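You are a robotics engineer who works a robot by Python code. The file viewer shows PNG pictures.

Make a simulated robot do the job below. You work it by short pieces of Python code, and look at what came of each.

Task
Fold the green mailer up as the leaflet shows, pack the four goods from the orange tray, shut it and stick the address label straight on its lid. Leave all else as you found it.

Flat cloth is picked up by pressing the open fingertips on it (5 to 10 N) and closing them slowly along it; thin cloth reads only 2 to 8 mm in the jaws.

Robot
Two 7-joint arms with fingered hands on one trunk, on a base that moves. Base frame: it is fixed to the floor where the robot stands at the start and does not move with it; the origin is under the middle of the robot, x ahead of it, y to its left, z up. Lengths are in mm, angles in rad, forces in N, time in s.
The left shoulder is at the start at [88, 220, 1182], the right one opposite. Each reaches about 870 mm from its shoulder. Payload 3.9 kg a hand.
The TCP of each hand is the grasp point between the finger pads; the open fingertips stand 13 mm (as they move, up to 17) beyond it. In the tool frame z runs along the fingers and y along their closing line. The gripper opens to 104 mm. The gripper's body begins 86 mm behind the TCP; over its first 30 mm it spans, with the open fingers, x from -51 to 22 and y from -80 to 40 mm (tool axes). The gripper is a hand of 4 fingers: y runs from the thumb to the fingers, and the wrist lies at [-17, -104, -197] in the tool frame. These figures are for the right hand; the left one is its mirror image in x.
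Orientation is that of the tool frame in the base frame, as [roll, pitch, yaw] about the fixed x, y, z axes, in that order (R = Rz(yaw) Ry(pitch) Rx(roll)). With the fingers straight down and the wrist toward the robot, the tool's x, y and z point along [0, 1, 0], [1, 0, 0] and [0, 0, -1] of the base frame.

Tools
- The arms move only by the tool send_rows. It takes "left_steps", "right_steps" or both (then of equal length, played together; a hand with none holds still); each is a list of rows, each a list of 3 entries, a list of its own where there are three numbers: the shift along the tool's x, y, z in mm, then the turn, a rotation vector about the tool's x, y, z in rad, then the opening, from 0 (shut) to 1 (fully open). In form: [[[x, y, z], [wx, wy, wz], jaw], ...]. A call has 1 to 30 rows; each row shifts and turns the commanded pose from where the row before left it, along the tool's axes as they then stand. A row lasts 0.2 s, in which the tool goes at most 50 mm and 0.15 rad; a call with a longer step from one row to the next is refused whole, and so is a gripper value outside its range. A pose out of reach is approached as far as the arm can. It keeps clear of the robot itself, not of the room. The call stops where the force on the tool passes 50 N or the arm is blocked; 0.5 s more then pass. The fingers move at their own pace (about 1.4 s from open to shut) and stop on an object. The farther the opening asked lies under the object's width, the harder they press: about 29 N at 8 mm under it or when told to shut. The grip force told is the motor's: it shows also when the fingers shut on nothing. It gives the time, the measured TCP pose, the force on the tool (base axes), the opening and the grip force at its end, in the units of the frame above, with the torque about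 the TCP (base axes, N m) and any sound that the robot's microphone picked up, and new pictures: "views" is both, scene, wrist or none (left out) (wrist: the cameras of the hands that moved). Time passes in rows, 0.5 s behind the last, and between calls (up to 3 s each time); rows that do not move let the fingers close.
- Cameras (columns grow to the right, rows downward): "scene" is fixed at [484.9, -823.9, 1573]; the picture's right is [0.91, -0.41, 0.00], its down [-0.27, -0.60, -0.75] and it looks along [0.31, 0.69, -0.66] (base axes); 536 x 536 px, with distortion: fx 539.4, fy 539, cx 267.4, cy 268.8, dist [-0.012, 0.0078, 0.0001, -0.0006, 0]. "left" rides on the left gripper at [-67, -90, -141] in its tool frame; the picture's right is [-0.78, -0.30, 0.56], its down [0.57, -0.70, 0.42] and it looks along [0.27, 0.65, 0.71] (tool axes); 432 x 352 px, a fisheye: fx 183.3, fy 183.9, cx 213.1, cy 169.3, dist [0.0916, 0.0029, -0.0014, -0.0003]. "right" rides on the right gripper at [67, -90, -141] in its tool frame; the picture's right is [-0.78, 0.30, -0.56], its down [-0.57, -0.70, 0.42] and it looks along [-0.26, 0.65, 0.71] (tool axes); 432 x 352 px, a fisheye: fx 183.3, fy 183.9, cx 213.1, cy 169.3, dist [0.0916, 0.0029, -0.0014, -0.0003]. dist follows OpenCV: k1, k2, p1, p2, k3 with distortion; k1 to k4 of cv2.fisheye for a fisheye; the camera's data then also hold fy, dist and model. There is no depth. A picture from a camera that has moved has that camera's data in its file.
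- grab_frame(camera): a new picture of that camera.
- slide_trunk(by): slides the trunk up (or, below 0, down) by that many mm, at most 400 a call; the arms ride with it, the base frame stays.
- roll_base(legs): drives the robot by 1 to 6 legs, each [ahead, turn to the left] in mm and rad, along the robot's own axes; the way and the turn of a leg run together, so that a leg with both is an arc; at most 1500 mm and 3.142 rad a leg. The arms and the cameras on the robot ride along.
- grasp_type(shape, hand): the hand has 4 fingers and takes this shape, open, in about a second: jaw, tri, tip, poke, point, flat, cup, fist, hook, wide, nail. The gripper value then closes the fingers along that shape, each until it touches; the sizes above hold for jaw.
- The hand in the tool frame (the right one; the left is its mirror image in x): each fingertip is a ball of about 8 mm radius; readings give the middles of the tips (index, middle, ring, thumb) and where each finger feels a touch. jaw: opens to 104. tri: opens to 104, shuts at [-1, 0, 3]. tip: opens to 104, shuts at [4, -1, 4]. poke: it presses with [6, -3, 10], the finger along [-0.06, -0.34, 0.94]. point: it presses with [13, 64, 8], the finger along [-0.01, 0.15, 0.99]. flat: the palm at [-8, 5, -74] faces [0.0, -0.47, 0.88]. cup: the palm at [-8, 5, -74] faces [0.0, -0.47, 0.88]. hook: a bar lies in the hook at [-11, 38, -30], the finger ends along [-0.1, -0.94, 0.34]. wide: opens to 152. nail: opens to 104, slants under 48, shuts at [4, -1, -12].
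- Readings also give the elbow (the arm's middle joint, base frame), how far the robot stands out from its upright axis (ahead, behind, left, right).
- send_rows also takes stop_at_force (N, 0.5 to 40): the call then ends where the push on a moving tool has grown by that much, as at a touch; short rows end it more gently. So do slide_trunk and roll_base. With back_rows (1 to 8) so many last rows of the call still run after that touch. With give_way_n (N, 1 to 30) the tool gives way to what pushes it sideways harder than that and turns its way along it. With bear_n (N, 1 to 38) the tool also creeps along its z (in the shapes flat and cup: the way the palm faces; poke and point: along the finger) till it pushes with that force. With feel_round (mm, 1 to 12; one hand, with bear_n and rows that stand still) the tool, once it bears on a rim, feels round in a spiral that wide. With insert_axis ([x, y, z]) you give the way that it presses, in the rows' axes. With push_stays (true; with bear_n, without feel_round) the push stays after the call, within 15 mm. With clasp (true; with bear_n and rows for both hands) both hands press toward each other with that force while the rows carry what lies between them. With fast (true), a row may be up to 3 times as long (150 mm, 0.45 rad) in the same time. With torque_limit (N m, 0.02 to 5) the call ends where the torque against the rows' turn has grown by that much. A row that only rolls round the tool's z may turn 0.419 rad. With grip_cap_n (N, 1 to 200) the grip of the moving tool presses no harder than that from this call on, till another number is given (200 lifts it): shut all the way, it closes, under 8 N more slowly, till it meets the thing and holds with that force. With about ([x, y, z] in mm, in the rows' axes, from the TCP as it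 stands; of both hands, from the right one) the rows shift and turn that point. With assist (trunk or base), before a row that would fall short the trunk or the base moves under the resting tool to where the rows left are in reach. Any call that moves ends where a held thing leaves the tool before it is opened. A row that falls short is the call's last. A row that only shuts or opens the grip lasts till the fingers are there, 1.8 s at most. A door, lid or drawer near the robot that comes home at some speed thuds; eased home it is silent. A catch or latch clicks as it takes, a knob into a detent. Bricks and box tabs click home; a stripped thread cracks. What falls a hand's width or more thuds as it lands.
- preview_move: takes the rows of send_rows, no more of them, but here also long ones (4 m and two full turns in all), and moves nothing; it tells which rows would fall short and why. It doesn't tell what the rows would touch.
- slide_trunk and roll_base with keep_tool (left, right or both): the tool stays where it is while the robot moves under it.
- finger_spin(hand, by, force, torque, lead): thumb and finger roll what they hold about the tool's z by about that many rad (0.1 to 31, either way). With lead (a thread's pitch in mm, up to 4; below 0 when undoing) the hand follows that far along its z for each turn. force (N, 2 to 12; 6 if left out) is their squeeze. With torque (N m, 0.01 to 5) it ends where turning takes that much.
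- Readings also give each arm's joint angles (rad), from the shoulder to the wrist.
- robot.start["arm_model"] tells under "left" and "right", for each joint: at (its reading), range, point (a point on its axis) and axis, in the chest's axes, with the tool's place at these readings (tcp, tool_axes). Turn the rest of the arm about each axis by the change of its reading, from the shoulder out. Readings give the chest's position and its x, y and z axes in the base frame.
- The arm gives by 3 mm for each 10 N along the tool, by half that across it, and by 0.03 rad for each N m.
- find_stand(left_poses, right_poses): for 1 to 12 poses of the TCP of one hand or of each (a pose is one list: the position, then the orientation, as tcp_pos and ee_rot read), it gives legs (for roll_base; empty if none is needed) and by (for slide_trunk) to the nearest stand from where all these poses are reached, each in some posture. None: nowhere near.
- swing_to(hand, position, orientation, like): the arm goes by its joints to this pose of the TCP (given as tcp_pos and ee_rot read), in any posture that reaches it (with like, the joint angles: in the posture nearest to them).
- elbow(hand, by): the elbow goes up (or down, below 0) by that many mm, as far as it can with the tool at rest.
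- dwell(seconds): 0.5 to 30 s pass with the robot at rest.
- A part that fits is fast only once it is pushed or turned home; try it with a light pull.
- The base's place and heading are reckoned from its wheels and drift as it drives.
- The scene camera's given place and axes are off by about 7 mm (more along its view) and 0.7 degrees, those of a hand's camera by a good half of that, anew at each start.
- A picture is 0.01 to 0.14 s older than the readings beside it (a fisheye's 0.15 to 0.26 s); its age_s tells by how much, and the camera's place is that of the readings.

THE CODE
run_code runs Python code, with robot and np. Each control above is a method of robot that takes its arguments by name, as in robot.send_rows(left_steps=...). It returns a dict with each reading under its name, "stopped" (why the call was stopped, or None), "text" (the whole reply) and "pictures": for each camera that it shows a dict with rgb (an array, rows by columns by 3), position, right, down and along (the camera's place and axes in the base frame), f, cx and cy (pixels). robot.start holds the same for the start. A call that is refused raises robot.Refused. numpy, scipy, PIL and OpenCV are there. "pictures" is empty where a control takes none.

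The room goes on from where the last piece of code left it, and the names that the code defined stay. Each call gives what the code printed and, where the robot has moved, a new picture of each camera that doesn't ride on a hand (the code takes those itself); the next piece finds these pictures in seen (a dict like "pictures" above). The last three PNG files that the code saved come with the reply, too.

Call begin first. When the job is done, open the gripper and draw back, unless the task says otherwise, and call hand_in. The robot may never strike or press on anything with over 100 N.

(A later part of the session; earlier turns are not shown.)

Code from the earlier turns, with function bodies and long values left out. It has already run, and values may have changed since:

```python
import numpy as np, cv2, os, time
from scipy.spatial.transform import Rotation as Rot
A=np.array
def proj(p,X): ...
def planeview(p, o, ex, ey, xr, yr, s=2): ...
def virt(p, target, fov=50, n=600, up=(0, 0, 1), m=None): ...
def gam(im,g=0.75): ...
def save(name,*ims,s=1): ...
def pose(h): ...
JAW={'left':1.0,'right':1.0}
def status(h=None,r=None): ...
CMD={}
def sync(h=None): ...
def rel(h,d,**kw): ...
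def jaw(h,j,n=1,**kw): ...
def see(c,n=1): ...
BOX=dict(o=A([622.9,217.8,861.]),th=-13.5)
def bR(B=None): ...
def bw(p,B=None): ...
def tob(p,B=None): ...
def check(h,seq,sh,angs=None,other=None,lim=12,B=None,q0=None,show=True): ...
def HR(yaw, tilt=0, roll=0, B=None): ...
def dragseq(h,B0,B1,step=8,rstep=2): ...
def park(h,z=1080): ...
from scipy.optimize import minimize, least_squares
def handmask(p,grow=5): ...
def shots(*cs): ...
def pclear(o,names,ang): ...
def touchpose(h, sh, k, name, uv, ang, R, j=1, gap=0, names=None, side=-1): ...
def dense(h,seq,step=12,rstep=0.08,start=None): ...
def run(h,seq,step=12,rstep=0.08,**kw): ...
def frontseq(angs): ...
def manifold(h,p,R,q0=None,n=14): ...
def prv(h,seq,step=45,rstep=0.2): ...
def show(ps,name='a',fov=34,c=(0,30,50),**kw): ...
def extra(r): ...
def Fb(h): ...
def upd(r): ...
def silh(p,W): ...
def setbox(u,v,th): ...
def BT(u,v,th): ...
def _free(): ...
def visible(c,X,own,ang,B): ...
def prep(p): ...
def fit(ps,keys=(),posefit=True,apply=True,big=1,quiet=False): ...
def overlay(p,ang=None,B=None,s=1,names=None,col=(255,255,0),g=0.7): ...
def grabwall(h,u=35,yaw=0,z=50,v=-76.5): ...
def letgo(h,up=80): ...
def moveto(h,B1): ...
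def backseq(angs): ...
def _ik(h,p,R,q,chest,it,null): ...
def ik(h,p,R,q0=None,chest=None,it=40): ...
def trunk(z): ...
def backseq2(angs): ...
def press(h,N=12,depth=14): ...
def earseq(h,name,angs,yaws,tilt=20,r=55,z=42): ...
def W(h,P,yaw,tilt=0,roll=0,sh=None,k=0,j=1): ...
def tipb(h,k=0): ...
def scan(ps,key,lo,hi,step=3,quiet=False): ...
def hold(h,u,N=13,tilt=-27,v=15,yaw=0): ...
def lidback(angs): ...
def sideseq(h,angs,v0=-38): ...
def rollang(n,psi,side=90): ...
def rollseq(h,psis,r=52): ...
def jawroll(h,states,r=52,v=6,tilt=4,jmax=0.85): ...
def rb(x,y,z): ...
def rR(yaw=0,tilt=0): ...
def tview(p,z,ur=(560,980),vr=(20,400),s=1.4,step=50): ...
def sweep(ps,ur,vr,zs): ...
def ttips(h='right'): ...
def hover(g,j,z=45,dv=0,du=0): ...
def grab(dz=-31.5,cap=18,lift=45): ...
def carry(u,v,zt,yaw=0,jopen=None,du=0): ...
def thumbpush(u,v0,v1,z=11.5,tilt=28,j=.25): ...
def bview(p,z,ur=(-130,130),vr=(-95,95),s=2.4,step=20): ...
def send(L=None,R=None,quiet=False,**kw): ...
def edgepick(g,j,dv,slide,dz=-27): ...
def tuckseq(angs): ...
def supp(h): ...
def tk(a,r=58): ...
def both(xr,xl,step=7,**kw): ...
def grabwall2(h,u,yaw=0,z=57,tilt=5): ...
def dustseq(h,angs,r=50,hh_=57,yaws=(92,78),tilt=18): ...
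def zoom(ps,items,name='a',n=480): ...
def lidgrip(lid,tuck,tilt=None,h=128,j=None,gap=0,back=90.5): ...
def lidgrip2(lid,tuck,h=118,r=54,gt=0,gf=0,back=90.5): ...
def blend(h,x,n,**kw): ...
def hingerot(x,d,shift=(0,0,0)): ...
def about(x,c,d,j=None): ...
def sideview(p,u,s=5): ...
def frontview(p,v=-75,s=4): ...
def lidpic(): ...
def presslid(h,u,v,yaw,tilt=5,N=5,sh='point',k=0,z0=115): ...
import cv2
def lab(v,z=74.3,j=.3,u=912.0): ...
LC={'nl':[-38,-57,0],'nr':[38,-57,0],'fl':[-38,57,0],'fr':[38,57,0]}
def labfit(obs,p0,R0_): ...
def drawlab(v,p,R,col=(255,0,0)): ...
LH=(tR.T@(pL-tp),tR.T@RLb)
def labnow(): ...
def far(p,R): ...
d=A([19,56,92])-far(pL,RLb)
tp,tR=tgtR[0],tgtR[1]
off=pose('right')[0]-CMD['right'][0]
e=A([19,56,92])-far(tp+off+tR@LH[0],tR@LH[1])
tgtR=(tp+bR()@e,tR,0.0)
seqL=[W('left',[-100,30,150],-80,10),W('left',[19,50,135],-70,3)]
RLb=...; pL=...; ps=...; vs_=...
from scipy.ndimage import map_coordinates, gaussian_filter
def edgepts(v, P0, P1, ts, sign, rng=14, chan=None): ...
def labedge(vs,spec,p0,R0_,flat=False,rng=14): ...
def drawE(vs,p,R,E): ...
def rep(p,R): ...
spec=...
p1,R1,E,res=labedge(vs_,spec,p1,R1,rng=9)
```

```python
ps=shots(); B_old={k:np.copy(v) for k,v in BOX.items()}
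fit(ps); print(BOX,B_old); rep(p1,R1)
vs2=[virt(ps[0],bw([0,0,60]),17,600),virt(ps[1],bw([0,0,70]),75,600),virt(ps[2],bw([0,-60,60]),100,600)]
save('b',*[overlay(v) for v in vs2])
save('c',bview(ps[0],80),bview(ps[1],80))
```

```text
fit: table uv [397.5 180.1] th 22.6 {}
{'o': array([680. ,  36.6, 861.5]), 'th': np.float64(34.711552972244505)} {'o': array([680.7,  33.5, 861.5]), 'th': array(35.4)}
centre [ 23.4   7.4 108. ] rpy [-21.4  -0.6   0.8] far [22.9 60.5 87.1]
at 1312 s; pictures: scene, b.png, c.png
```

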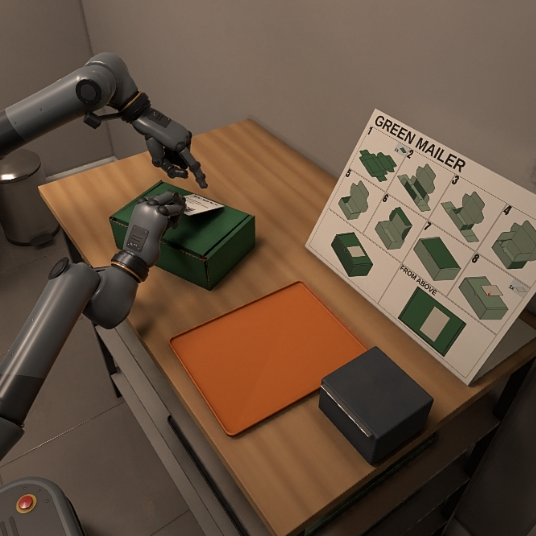

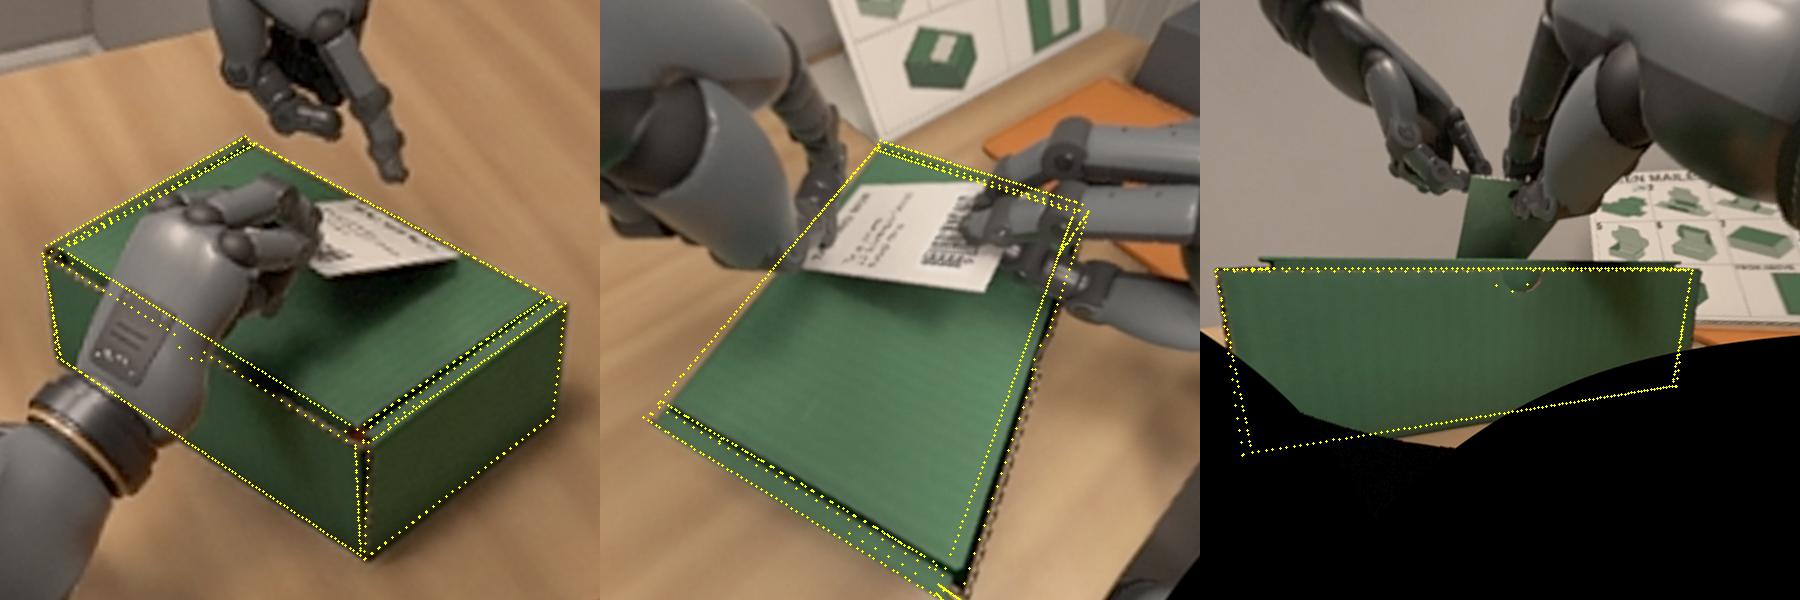

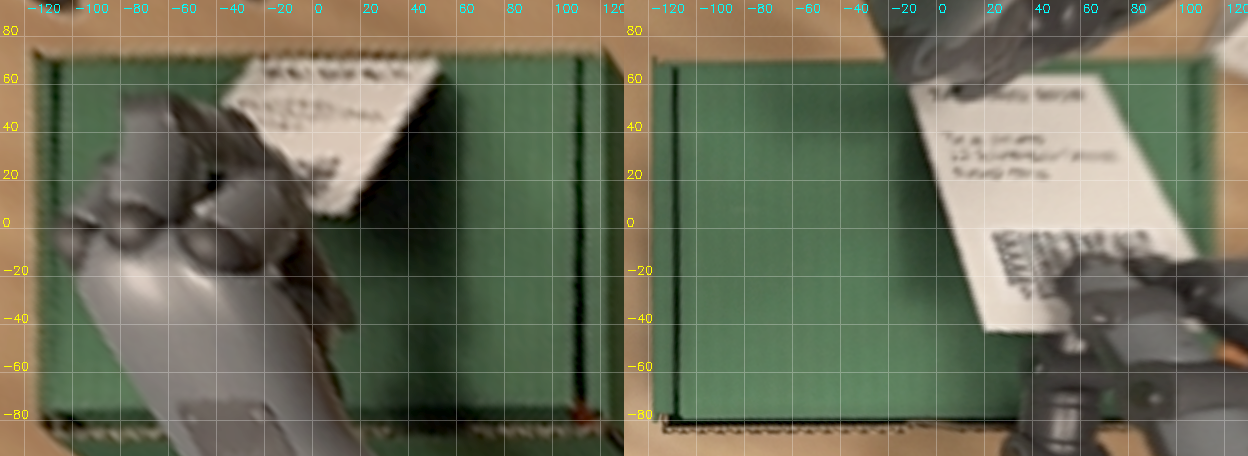

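```python
tp,tR=pose('right'); LH=(tR.T@(p1-tp),tR.T@R1)
p,R=CMD['right'][:2]
Rn=Rot.from_rotvec([0,0,np.radians(-0.5)]).as_matrix()@R
farw=p1+R1@A([0,57,0])
pn=farw+Rot.from_rotvec([0,0,np.radians(-0.5)]).as_matrix()@(p-farw)+bR()@A([-3,-9,0])
run('right',[(pn,Rn,0.0),(pn+A([0,0,-7]),Rn,0.0)],step=2,stop_at_force=3)
def labcheck(spec=spec,name='a',rng=14):
    global vs_,ps,p1,R1,E
    ps=[see('scene',3),see('left',3),see('right',3)]
    vs_=[virt(ps[0],bw([19,0,100]),16,600),virt(ps[1],bw([19,0,100]),50,600),virt(ps[2],bw([19,0,100]),60,600)]
    p1,R1=labnow(); rep(p1,R1)
    p1,R1,E,res=labedge(vs_,spec,p1,R1,rng=rng); p1,R1,E,res=labedge(vs_,spec,p1,R1,rng=8); rep(p1,R1); print(res)
    save(name,*drawE(vs_,p1,R1,E))
spec=[(0,'fl','fr',.1,.9),(0,'nr','fr',.1,.9),(1,'nl','fl',.12,.9),(1,'nr','fr',.45,.95),(1,'nl','nr',.05,.3),(2,'nl','fl',.1,.6),(1,'fl','fr',.6,.95)]
labcheck(spec); print(tob(pose('right')[0]), Fb('right'))
```

```text
>> right_touch: [[6.8, -1.6, 3.2], [-10.7, -0.7, 2.3], -, [-0.4, -1.3, 3.3]]
centre [ 18.4  -1.3 101.2] rpy [-21.4  -0.6   0.2] far [18.4 51.7 80.3]
centre [ 20.4  -2.9 101.9] rpy [-22.   -0.7   0.5] far [20.3 50.  80.6]
[-0.9 -0.5 -0.1 -0.5 -0.1 -0.7  0.6]
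[ 18.2 -45.7 121.9] [-0.2  0.  -0.2]
at 1314 s; pictures: scene, a.png
```

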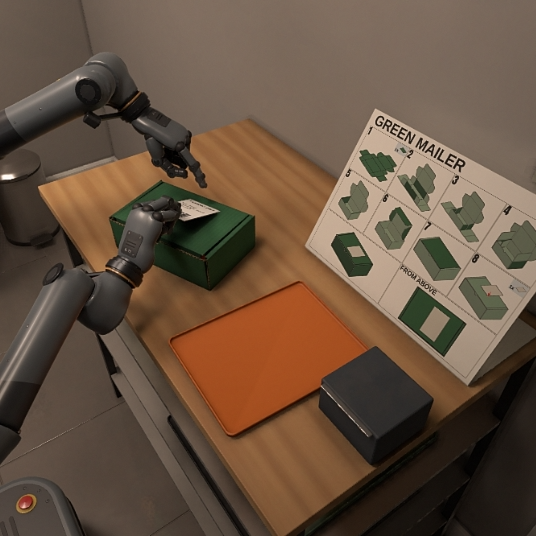

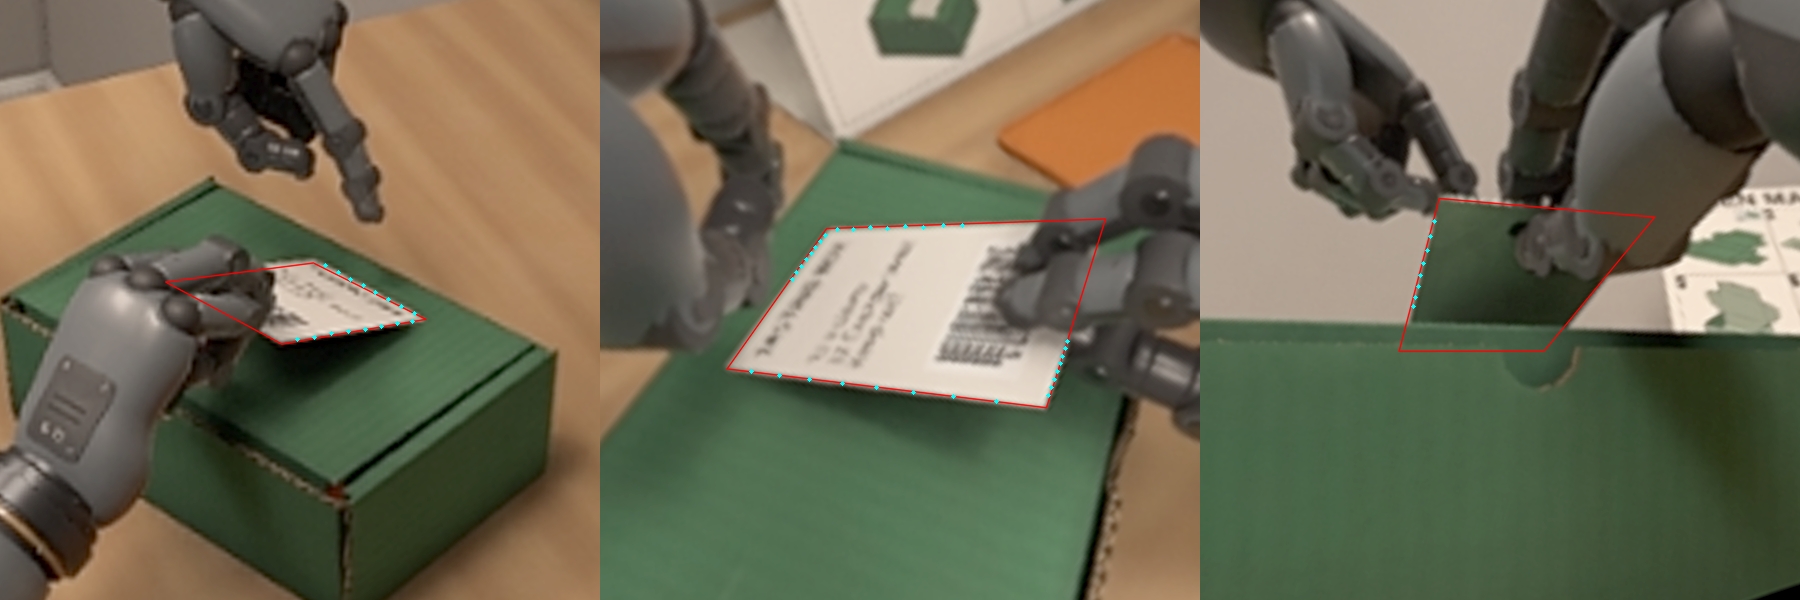

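```python
tp,tR=pose('right'); LH=(tR.T@(p1-tp),tR.T@R1)
p,R=CMD['right'][:2]
r=run('right',[(p+bR()@A([0,-1.5,-10]),R,0.0)],step=1.5,stop_at_force=2)
print(r['stopped'])
labcheck(spec,rng=20); print(tob(pose('right')[0]), Fb('right'))
save('b',gam(virt(ps[1],bw([19,-60,95]),40,700)['rgb'],0.7),gam(virt(ps[2],bw([19,-70,90]),50,700)['rgb'],0.6))
```

```text
>> right_touch: [[7.4, -0.2, 4.0], [-10.9, -0.8, 2.3], -, [-0.1, -1.6, 1.7]]
None
centre [21.  -4.3 91.6] rpy [-21.9  -0.8   0.4] far [20.9 48.6 70.4]
centre [20.  -1.8 96.2] rpy [-16.8  -1.1   0.6] far [19.7 52.8 79.7]
[-0.6 -0.3 -0.1 -0.2 -0.1 -0.2  0.8]
[ 18.7 -47.1 111.6] [ 0.4 -0.   0.8]
at 1316 s; pictures: scene, a.png, b.png
```

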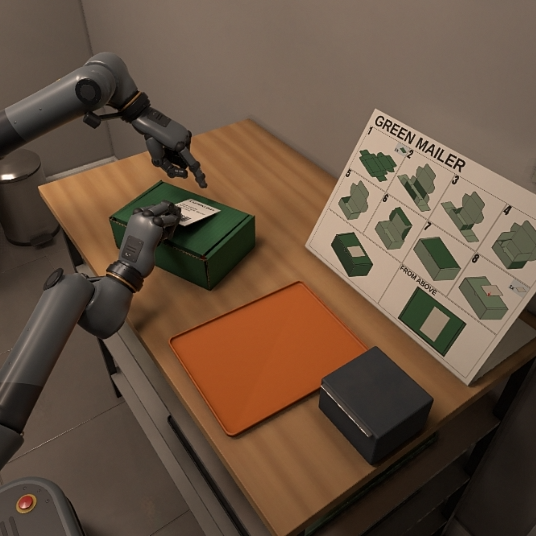

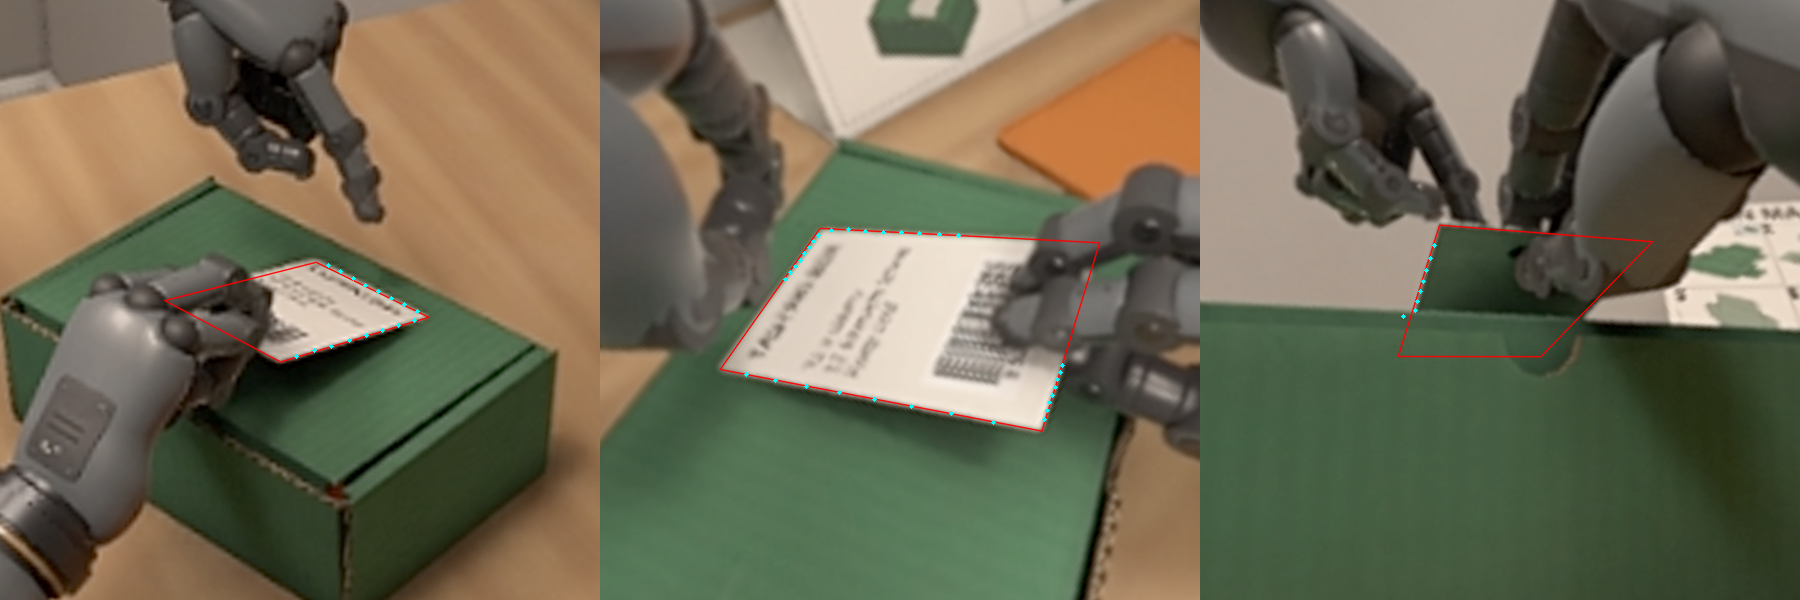

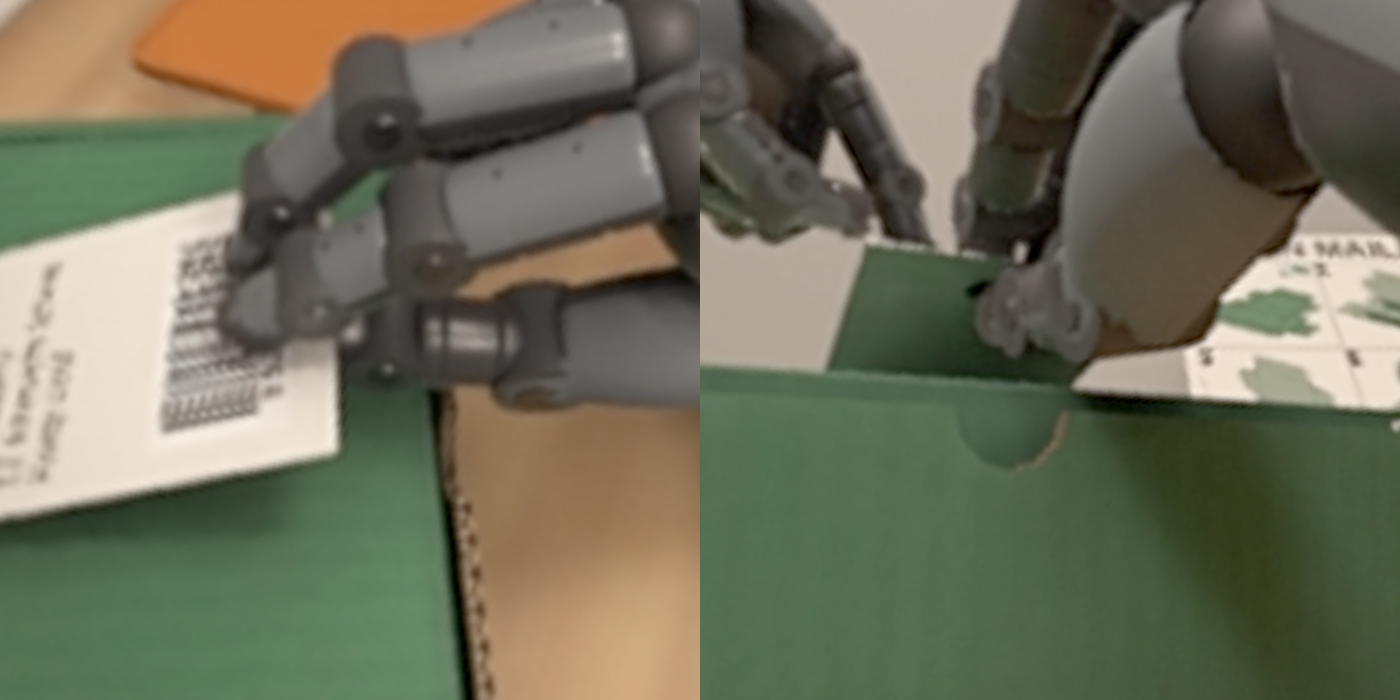

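```python
tp,tR=pose('right'); LH=(tR.T@(p1-tp),tR.T@R1)
p,R=CMD['right'][:2]
pv=bw([20,53,80]); Rz_=Rot.from_rotvec([0,0,np.radians(-0.3)]).as_matrix()
r=run('right',[(pv+Rz_@(p-pv)+bR()@A([0,-1.5,-3]),Rz_@R,0.0)],step=1.5,stop_at_force=2)
print(r['stopped'],Fb('right'))
run('left',[W('left',[20,43,102],-70,0)],step=6,stop_at_force=2,quiet=True)
print(tipb('left',0))
r=rel('left',[0,0,-14],step=1.0,stop_at_force=1.5,quiet=True); print(r['stopped'],tipb('left',0),Fb('left'))
labcheck([(0,'nr','fr',.1,.9),(1,'nl','fl',.12,.8),(1,'nr','fr',.45,.7),(1,'nl','nr',.05,.3),(0,'fl','fr',.7,.95)],rng=12); print(tob(pose('right')[0]), Fb('right'))
```

```text
>> right_touch: [[6.1, -0.8, 4.4], [-11.3, -0.8, 3.5], -, [-0.3, -1.1, 1.9]]
None [ 1.4 -0.1  0.1]
[16.0, 41.0, 101.0]
  STOP: stopped in row 13 (left hand): the force on the tool changed by as much as was asked; the commanded pose now lies on the row's line, as far along as the tool got
stopped in row 13 (left hand): the force on the tool changed by as much as was asked; the commanded pose now lies on the row's line, as far along as the tool got [17.0, 43.0, 89.0] [0.3 0.6 0.9]
centre [19.5 -3.6 92.9] rpy [-16.6  -1.1   0.6] far [19.3 51.  76.6]
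centre [19.  -2.7 95.2] rpy [-15.4  -0.8   0.5] far [18.8 52.3 80.1]
[ 0.  -0.2 -0.   0.   0.3]
[ 18.3 -49.  108.2] [ 0.4 -0.1 -0.2]
at 1322 s; pictures: scene, a.png
```

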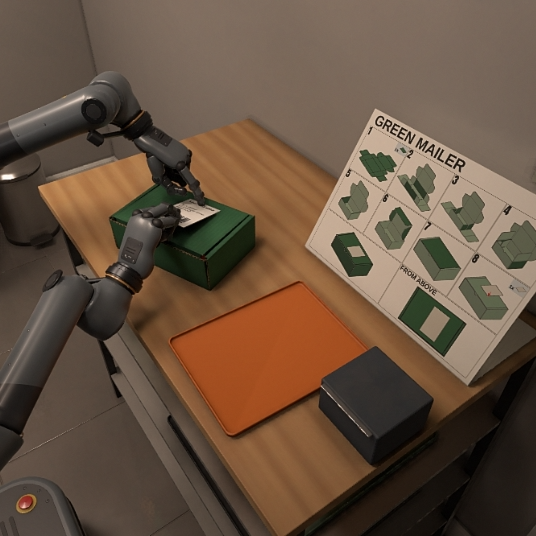

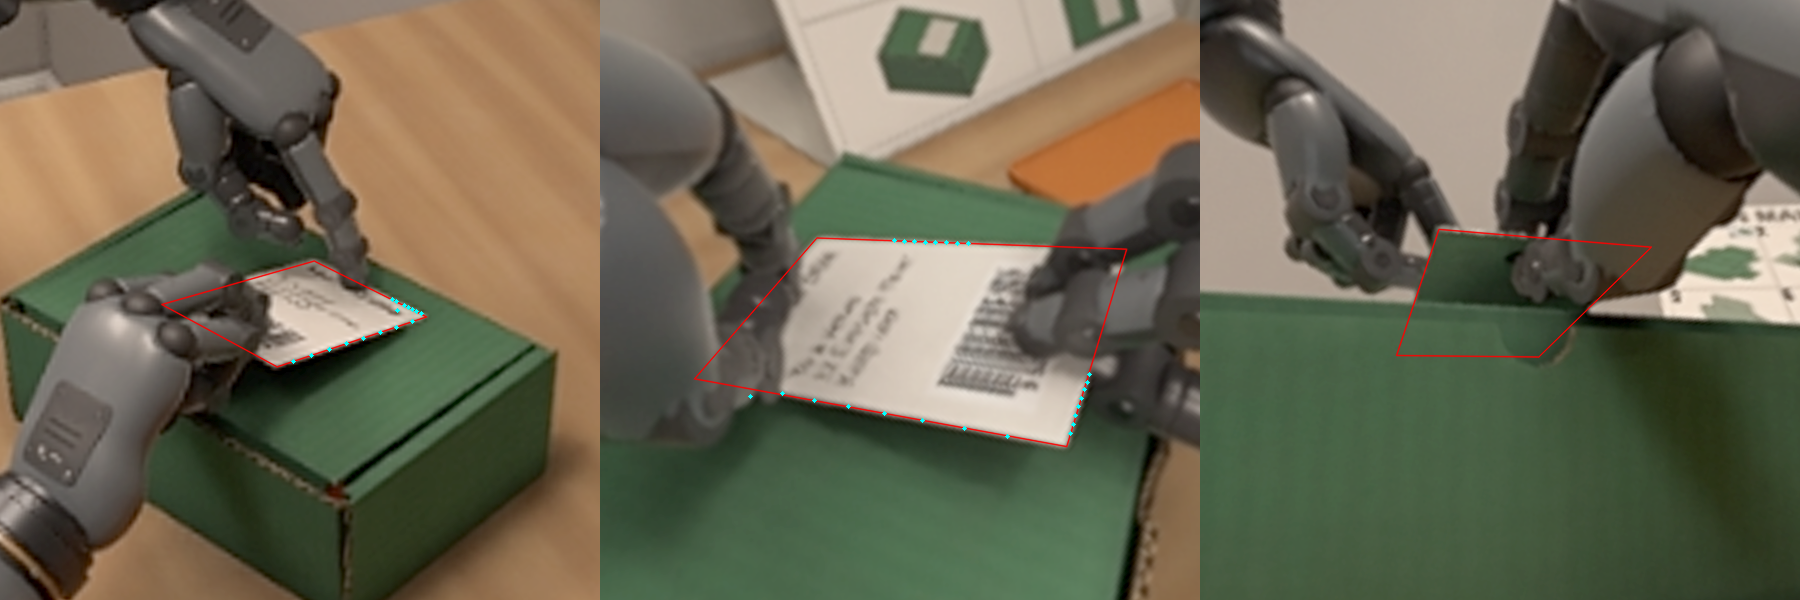

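```python
jl=CMD['left'][2] if len(CMD['left'])>2 else 1
print(jl, JAW if not callable(JAW) else '')
jl=JAW['left'] if isinstance(JAW,dict) and 'left' in JAW else 1
r=robot.send_rows(left_steps=[[[0,0,0],[0,0,0],jl]]*6,bear_n=3,push_stays=True); upd(r)
print(r['stopped'],tipb('left',0),Fb('left')); print(r['text'][:300])
r=jaw('right',0.06,n=3)
print(r['stopped'],tipb('left',0),Fb('left'),Fb('right'),[tipb('right',k) for k in (0,1,3)])
labcheck([(0,'nr','fr',.1,.9),(1,'nl','fl',.12,.7),(1,'nr','fr',.45,.7),(1,'nl','nr',.05,.3),(0,'fl','fr',.7,.95)],rng=14)
```

```text
1 {'left': 1, 'right': 0.0}
None [16.0, 42.0, 90.0] [0.1 0.  2.8]
t: 1323.0
left_tcp_pos: [679.6, 93.5, 950.2]
left_ee_rot: [3.135, 0.004, 0.96]
left_contact_force: [0.1, -0.1, 2.8]
left_mean force: [-0.18, 0.0, 2.41]
left_still pressing with: 3
left_wrist_torque: [-0.12, -0.06, 0.06]
left_opening: 95.7
left_grip_force: 0.1
left_shape: point
left_fingertips: [[-13
  >> left_mean force: [0.52, 0.25, 2.74] | left_touch: [[-15.8, 65.9, 5.8], -, -, -] | right_mean force: [-0.24, 0.09, -0.39] | right_touch: [-, -, -, [0.9, -2.9, 2.0]]
None [17.0, 41.0, 89.0] [-0.1 -0.1  3.7] [ 0.1 -0.3 -0.7] [[10.0, -43.0, 116.0], [29.0, -43.0, 116.0], [17.0, -50.0, 96.0]]
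centre [19.5 -3.7 92.7] rpy [-16.7  -1.1   0.6] far [19.3 50.9 76.3]
centre [19.2 -3.6 94.2] rpy [-14.   -0.8   0.1] far [19.3 51.7 80.4]
[ 0.  0. -0.  0. -0.]
at 1325 s; pictures: scene, a.png
```

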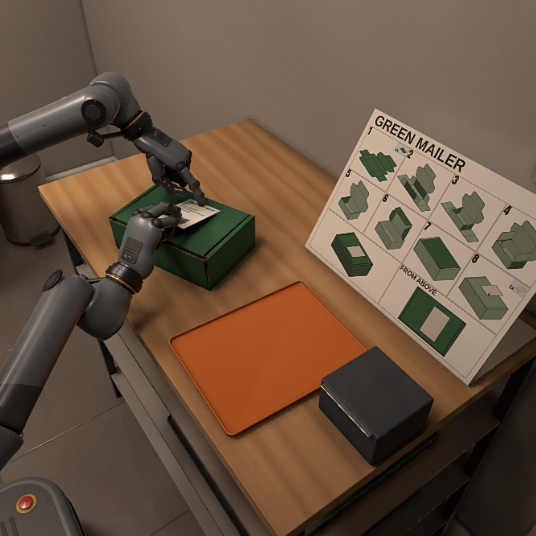

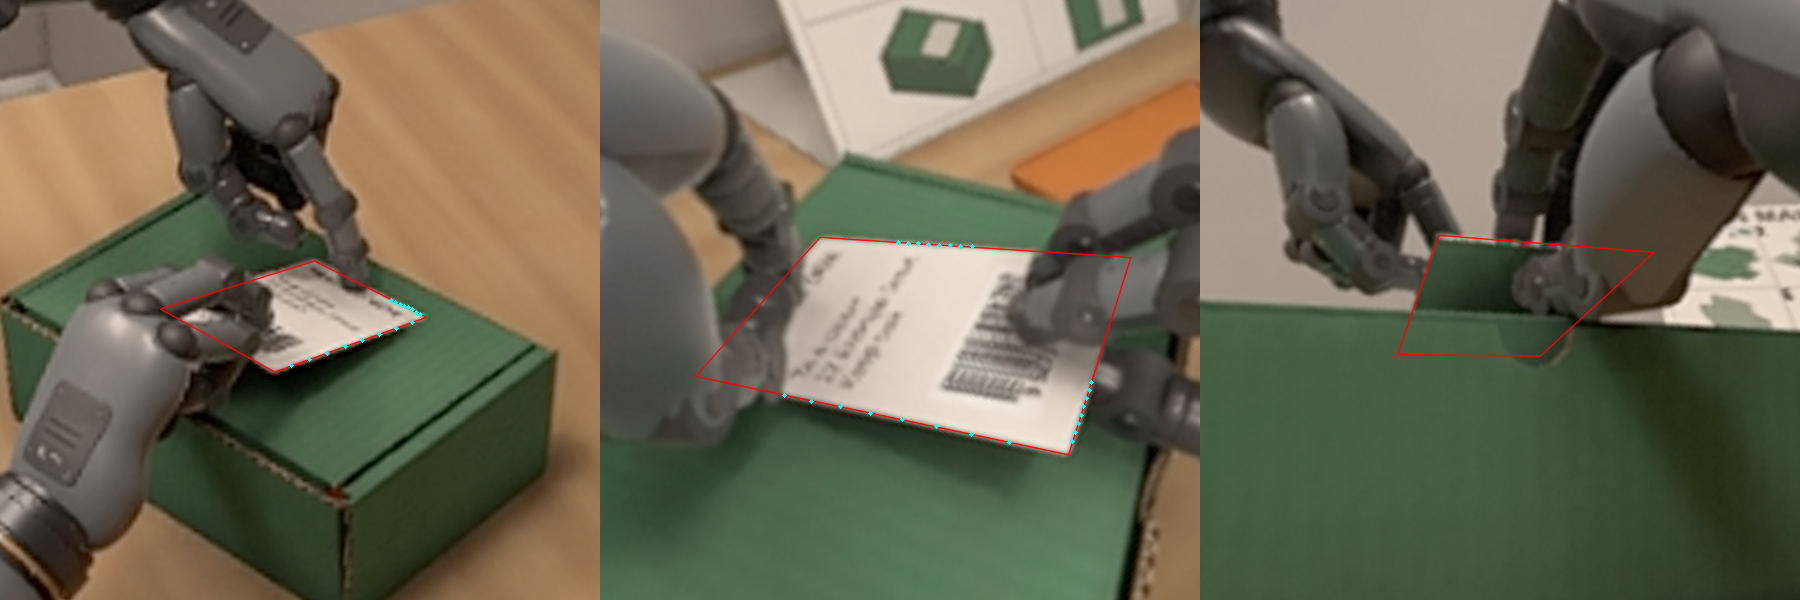

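```python
p,R=CMD['right'][:2]
r=run('right',[(p+bR()@A([0,-12,0]),R,0.06),(p+bR()@A([0,-32,-1]),R,0.06)],step=1.5,stop_at_force=2.5)
print(r['stopped'],tipb('left',0),Fb('left'),Fb('right'),[tipb('right',k) for k in (0,1,3)])
ps=[see('scene',3),see('left',3),see('right',3)]
vs_=[virt(ps[0],bw([19,0,100]),16,600),virt(ps[1],bw([19,0,90]),55,600),virt(ps[2],bw([19,0,100]),60,600)]
save('a',*[drawlab(v,bw([19.3,-5.3,80.5]),bR()) for v in vs_])
```

```text
>> left_touch: [[-13.4, 63.0, 5.6], -, -, -]
None [15.0, 41.0, 87.0] [-1.1 -0.6  2.2] [-0.3  0.1  0.6] [[12.0, -74.0, 118.0], [30.0, -73.0, 119.0], [21.0, -80.0, 96.0]]
at 1330 s; pictures: scene, a.png
```

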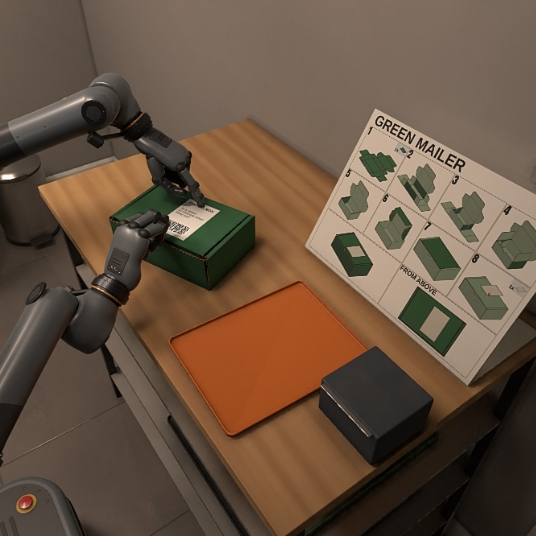

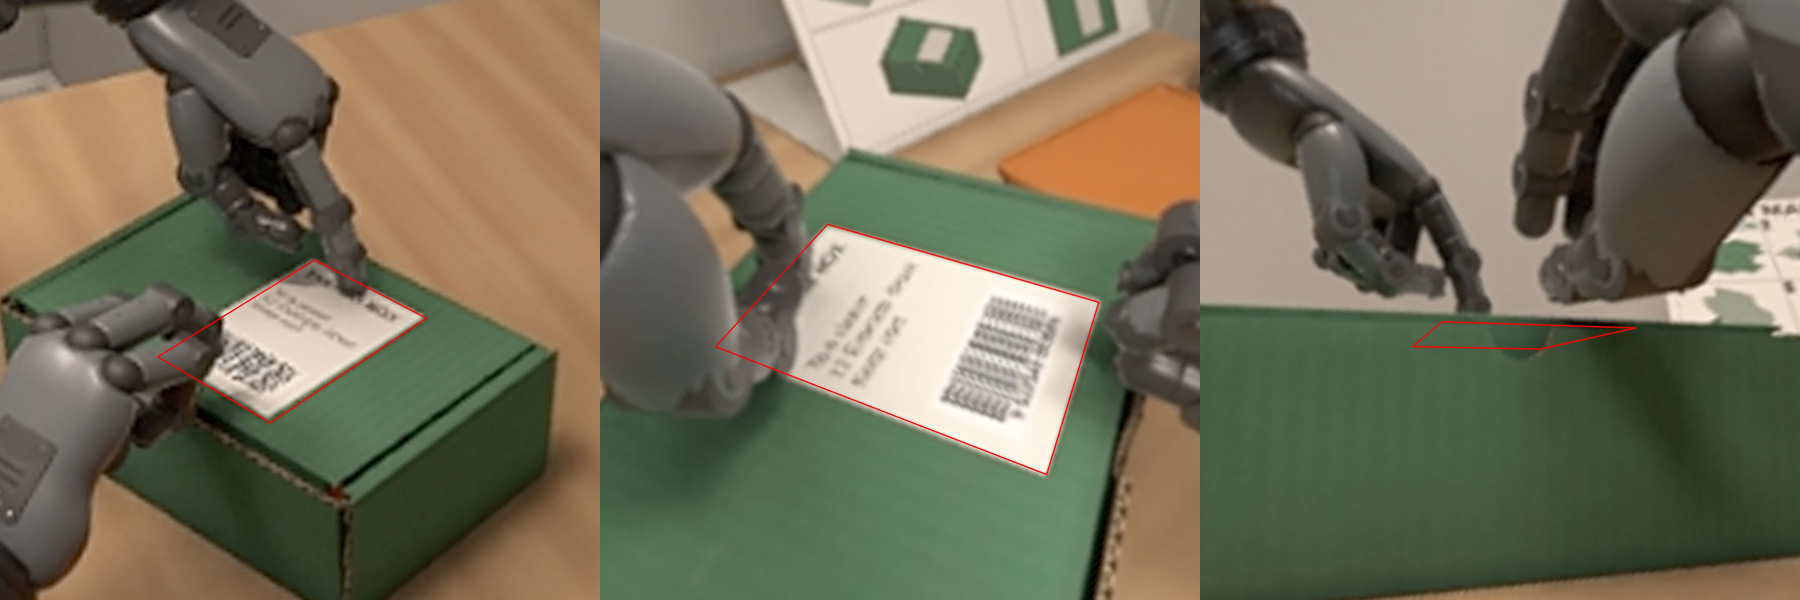

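```python
p,R=CMD['right'][:2]
seq=[(p+bR()@A([0,-30,10]),R,0.06),(p+bR()@A([110,-50,50]),HR(0,72),0.06)]
if prv('right',seq): run('right',seq,step=10,quiet=True)
print(tipb('left',0),Fb('left'))
sync()
r=rel('left',[0,0,-4],step=0.7,stop_at_force=3.5,quiet=True); print(tipb('left',0),Fb('left')); robot.dwell(seconds=1.0)
rel('left',[0,0,14],step=3,quiet=True)
def dab(u,v,N=6,yaw=-70,tilt=0,z0=98):
    run('left',[W('left',[u+2,v+1,z0],yaw,tilt)],step=10,quiet=True)
    r=rel('left',[0,0,-20],step=1.5,stop_at_force=N,quiet=True); r2=robot.dwell(seconds=1); upd(r2)
    print('  pressed at',tipb('left',0),Fb('left'),bool(r['stopped']), r.get('sound'), r2.get('sound'))
    run('left',[W('left',[u+2,v+1,z0],yaw,tilt)],step=4,quiet=True)
print(prv('left',[W('left',[u,v,z],-70,0) for u,v,z in [(19,-5,98),(19,-5,84),(46,-50,84),(-8,-50,84),(-8,40,84),(46,40,84)]]))
dab(19,-5)
ps=[see('scene',3),see('left',3),see('right',3)]
save('a',bview(ps[0],80),frontview(ps[2]))
```

```text
preview 4 ['every row is in reach']
[17.0, 42.0, 86.0] [-1.6  0.4  3.3]
  STOP: stopped in row 6 (left hand): the force on the tool changed by as much as was asked; the commanded pose now lies on the row's line, as far along as the tool got
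[17.0, 42.0, 83.0] [-0.5  0.3  4. ]
  preview 12 ['every row is in reach']
True
  STOP: stopped in row 14 (left hand): the force on the tool changed by as much as was asked; the commanded pose now lies on the row's line, as far along as the tool got
  pressed at [19.0, -5.0, 83.0] [-0.4 -0.4  2. ] True None None
at 1345 s; pictures: scene, a.png
```

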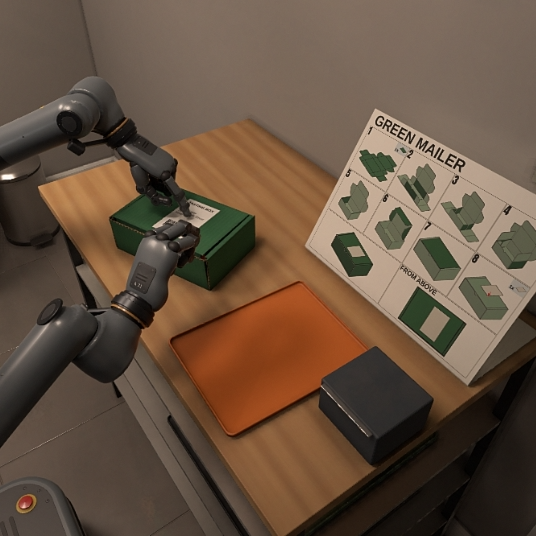

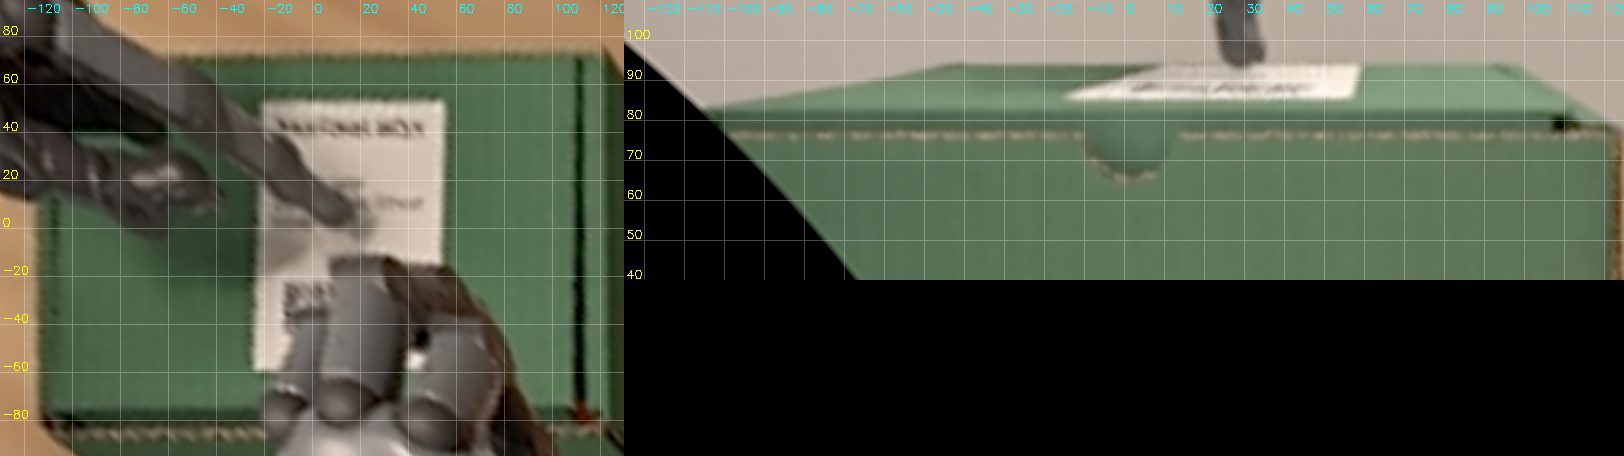

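```python
def dab(u,v,N=7,yaw=-70,tilt=0,z0=97):
    run('left',[W('left',[u+2,v+1,z0],yaw,tilt)],step=10,quiet=True)
    r=rel('left',[0,0,-18],step=2.5,stop_at_force=3,quiet=True)
    r2=robot.send_rows(left_steps=[[[0,0,0],[0,0,0],1]]*8,bear_n=N); upd(r2); sync()
    print('  pressed at',tipb('left',0),Fb('left'),[l for l in r2['text'].split('\n') if 'sound' in l or 'heard' in l], r2['stopped'])
    run('left',[W('left',[u+2,v+1,z0],yaw,tilt)],step=4,quiet=True)
p,R=CMD['right'][:2]
seq=[(p+bR()@A([60,-10,10]),HR(8,72),0.06)]
if prv('right',seq): run('right',seq,step=12,quiet=True)
for u,v in [(19,-5),(19,40),(46,40),(46,-5),(-8,40),(-8,-5)]: dab(u,v)
ps=[see('scene',3),see('left',3),see('right',3)]
save('a',bview(ps[0],80),frontview(ps[2]))
```

```text
preview 2 ['every row is in reach']
  STOP: stopped in row 8 (left hand): the force on the tool changed by as much as was asked; the commanded pose now lies on the row's line, as far along as the tool got
  pressed at [18.0, -5.0, 83.0] [-1.6 -0.6  6.7] [] None
  STOP: stopped in row 7 (left hand): the force on the tool changed by as much as was asked; the commanded pose now lies on the row's line, as far along as the tool got
  pressed at [19.0, 38.0, 85.0] [-2.3 -1.3  6.8] [] None
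  STOP: stopped in row 7 (left hand): the force on the tool changed by as much as was asked; the commanded pose now lies on the row's line, as far along as the tool got
  pressed at [45.0, 40.0, 85.0] [-2.5 -1.3  6.8] [] None
  STOP: stopped in row 7 (left hand): the force on the tool changed by as much as was asked; the commanded pose now lies on the row's line, as far along as the tool got
  pressed at [44.0, -4.0, 82.0] [-1.7 -0.7  6.6] [] None
  STOP: stopped in row 7 (left hand): the force on the tool changed by as much as was asked; the commanded pose now lies on the row's line, as far along as the tool got
  pressed at [-7.0, 39.0, 86.0] [-3.1 -0.9  6.4] [] None
  STOP: stopped in row 8 (left hand): the force on the tool changed by as much as was asked; the commanded pose now lies on the row's line, as far along as the tool got
  pressed at [-8.0, -4.0, 82.0] [-1.9 -0.4  7. ] [] None
at 1384 s; pictures: scene, a.png
```

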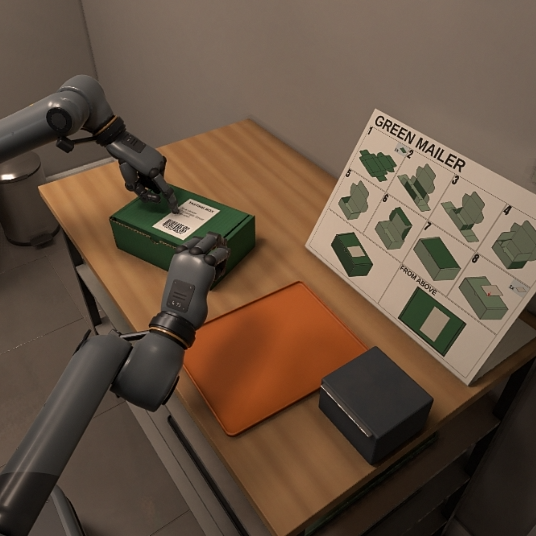

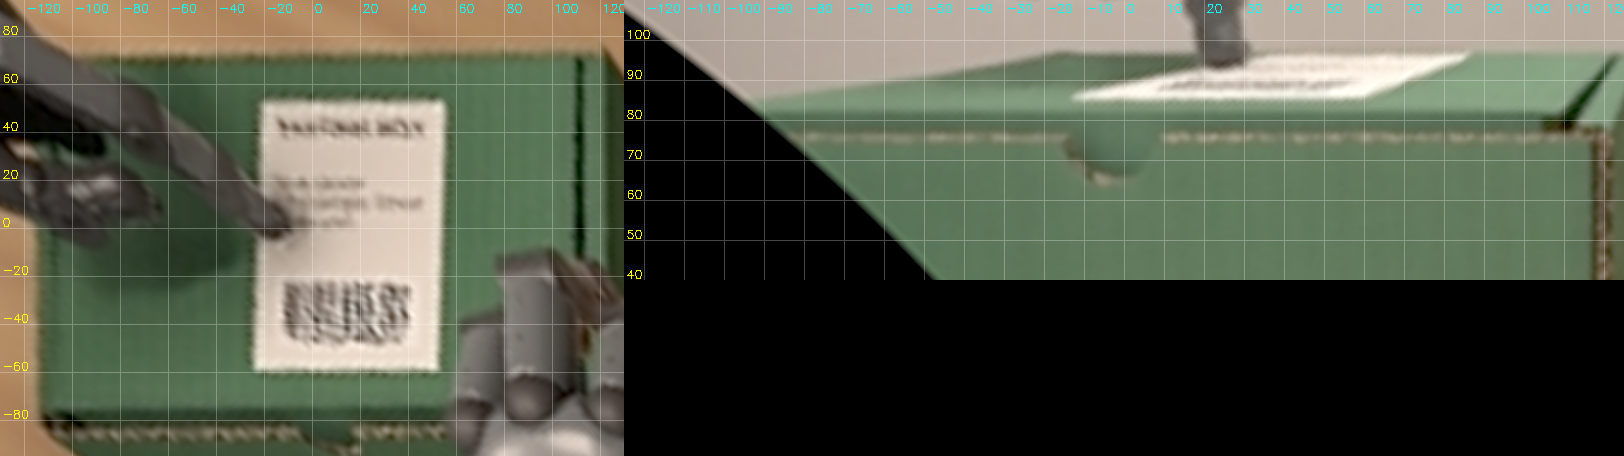

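```python
for u,v in [(-8,-49),(46,-49),(19,-49)]: dab(u,v,N=6.5,z0=99)
run('left',[W('left',[0,-30,135],-70,0)],step=8,quiet=True)
ps=[see('scene',3),see('left',3),see('right',3)]
save('a',bview(ps[0],80),bview(ps[1],80))
save('b',frontview(ps[2]),sideview(ps[0],118))
```

```text
STOP: stopped in row 8 (left hand): the force on the tool changed by as much as was asked; the commanded pose now lies on the row's line, as far along as the tool got
  pressed at [-9.0, -48.0, 82.0] [-0.9 -1.2  6.2] [] None
  STOP: stopped in row 8 (left hand): the force on the tool changed by as much as was asked; the commanded pose now lies on the row's line, as far along as the tool got
  pressed at [43.0, -47.0, 81.0] [-1.9 -0.1  6.3] [] None
  STOP: stopped in row 8 (left hand): the force on the tool changed by as much as was asked; the commanded pose now lies on the row's line, as far along as the tool got
  pressed at [17.0, -49.0, 81.0] [-1.2  0.4  7.1] [] None
at 1406 s; pictures: scene, a.png, b.png
```

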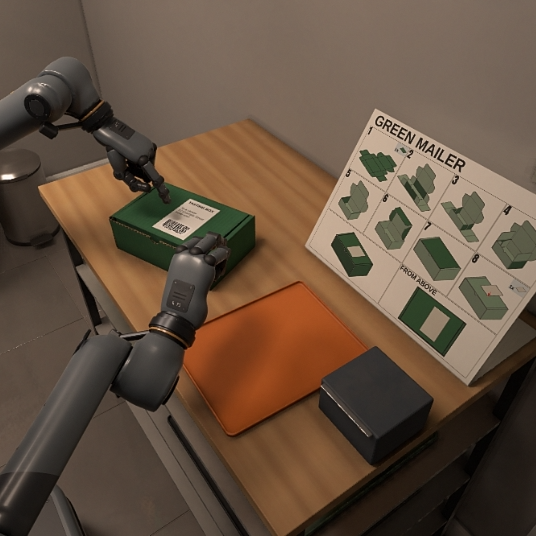

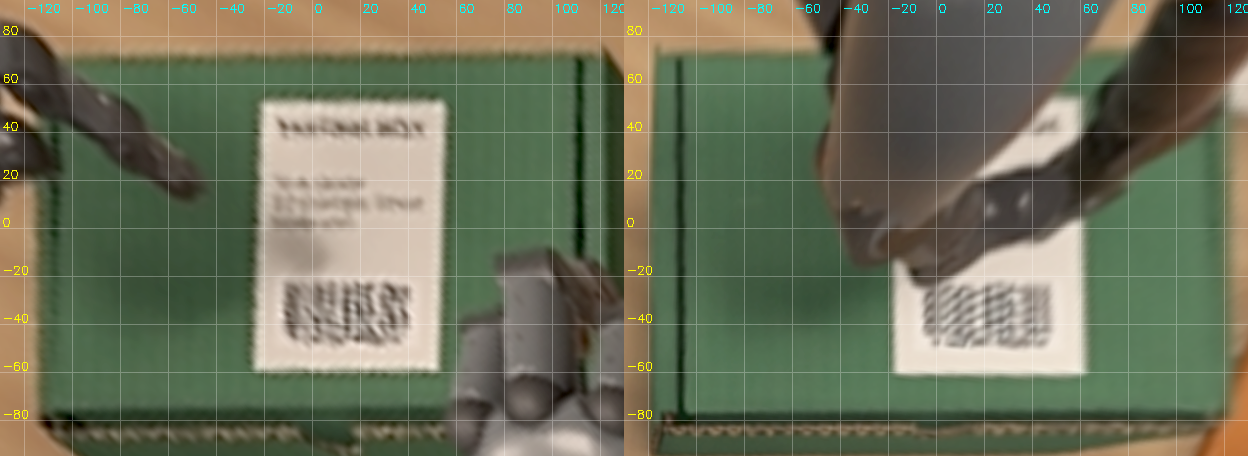

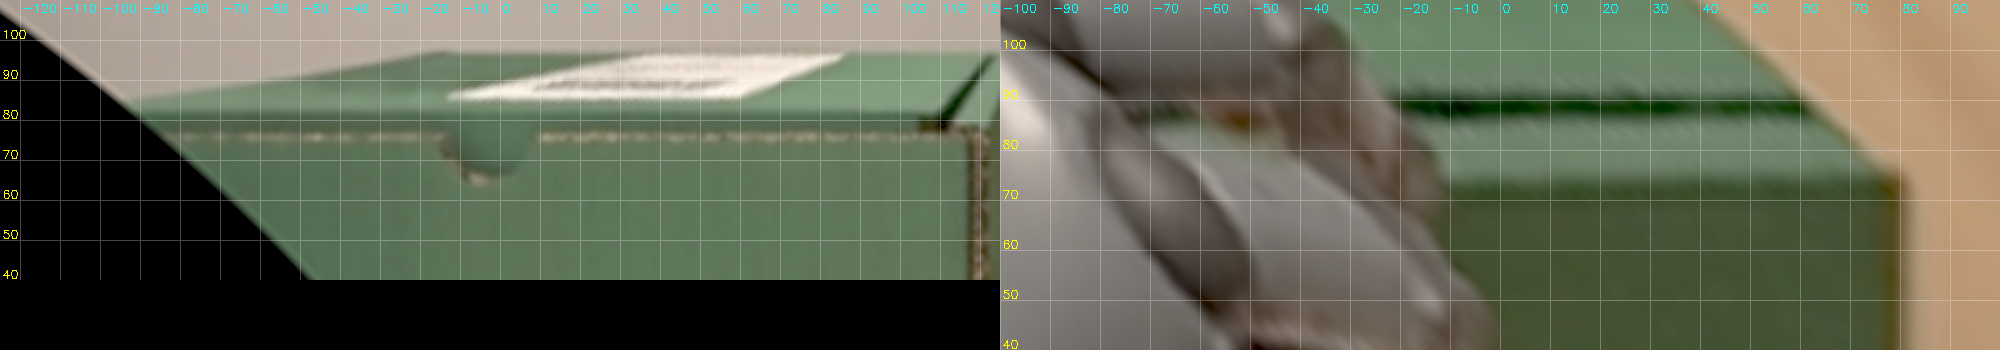

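```python
def prof(p):
    im=planeview(p,bw([0,0,80.5]),bR()[:,0],bR()[:,1],(-130,130),(20,34),4).astype(float).mean(0)
    g=im.mean(1); x=-130+np.arange(len(g))/4
    d=np.gradient(gaussian_filter(g,2))
    def pk(lo,hi,s):
        m=(x>lo)&(x<hi); w=(s*d[m]).clip(0)**3; return round(float((x[m]*w).sum()/w.sum()),2)
    m=(x>100)&(x<118); w=(g[m].max()-g[m]).clip(0)**4
    return dict(labL=pk(-32,-12,1),labR=pk(45,66,-1),gapR=round(float((x[m]*w).sum()/w.sum()),2))
run('left',[W('left',[-60,-10,175],-70,0)],step=12,quiet=True)
s0_=see('scene',8); print(prof(s0_))
run('left',[W('left',[19,-4,130],-70,0),W('left',[19,-4,97],-70,0)],step=12,quiet=True)
r=rel('left',[0,0,-14],step=1.5,stop_at_force=1.3,quiet=True)
r=robot.send_rows(left_steps=[[[0,0,0],[0,0,0],1]]*4,bear_n=2); upd(r); sync(); print(tipb('left',0),Fb('left'))
Rl_=pose('left')[1]; dd=(Rl_.T@bR()@A([0.75,0,0])).tolist()
r=robot.send_rows(left_steps=[[dd,[0,0,0],1]]*8,bear_n=2); upd(r); sync(); print(tipb('left',0),Fb('left'))
rel('left',[0,0,14],step=3,quiet=True)
run('left',[W('left',[19,-4,130],-70,0),W('left',[-60,-10,175],-70,0)],step=12,quiet=True)
s1_=see('scene',8); print(prof(s1_))
save('a',bview(s0_,80.5),bview(s1_,80.5))
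save('b',frontview(see('right',3)))
```

```text
{'labL': -21.26, 'labR': 55.06, 'gapR': 111.72}
  STOP: stopped in row 8 (left hand): the force on the tool changed by as much as was asked; the commanded pose now lies on the row's line, as far along as the tool got
[15.0, -7.0, 86.0] [-0.3 -0.1  1.4]
[21.0, -7.0, 85.0] [0.3 0.4 0.7]
{'labL': -21.26, 'labR': 55.05, 'gapR': 111.71}
at 1420 s; pictures: scene, a.png, b.png
```

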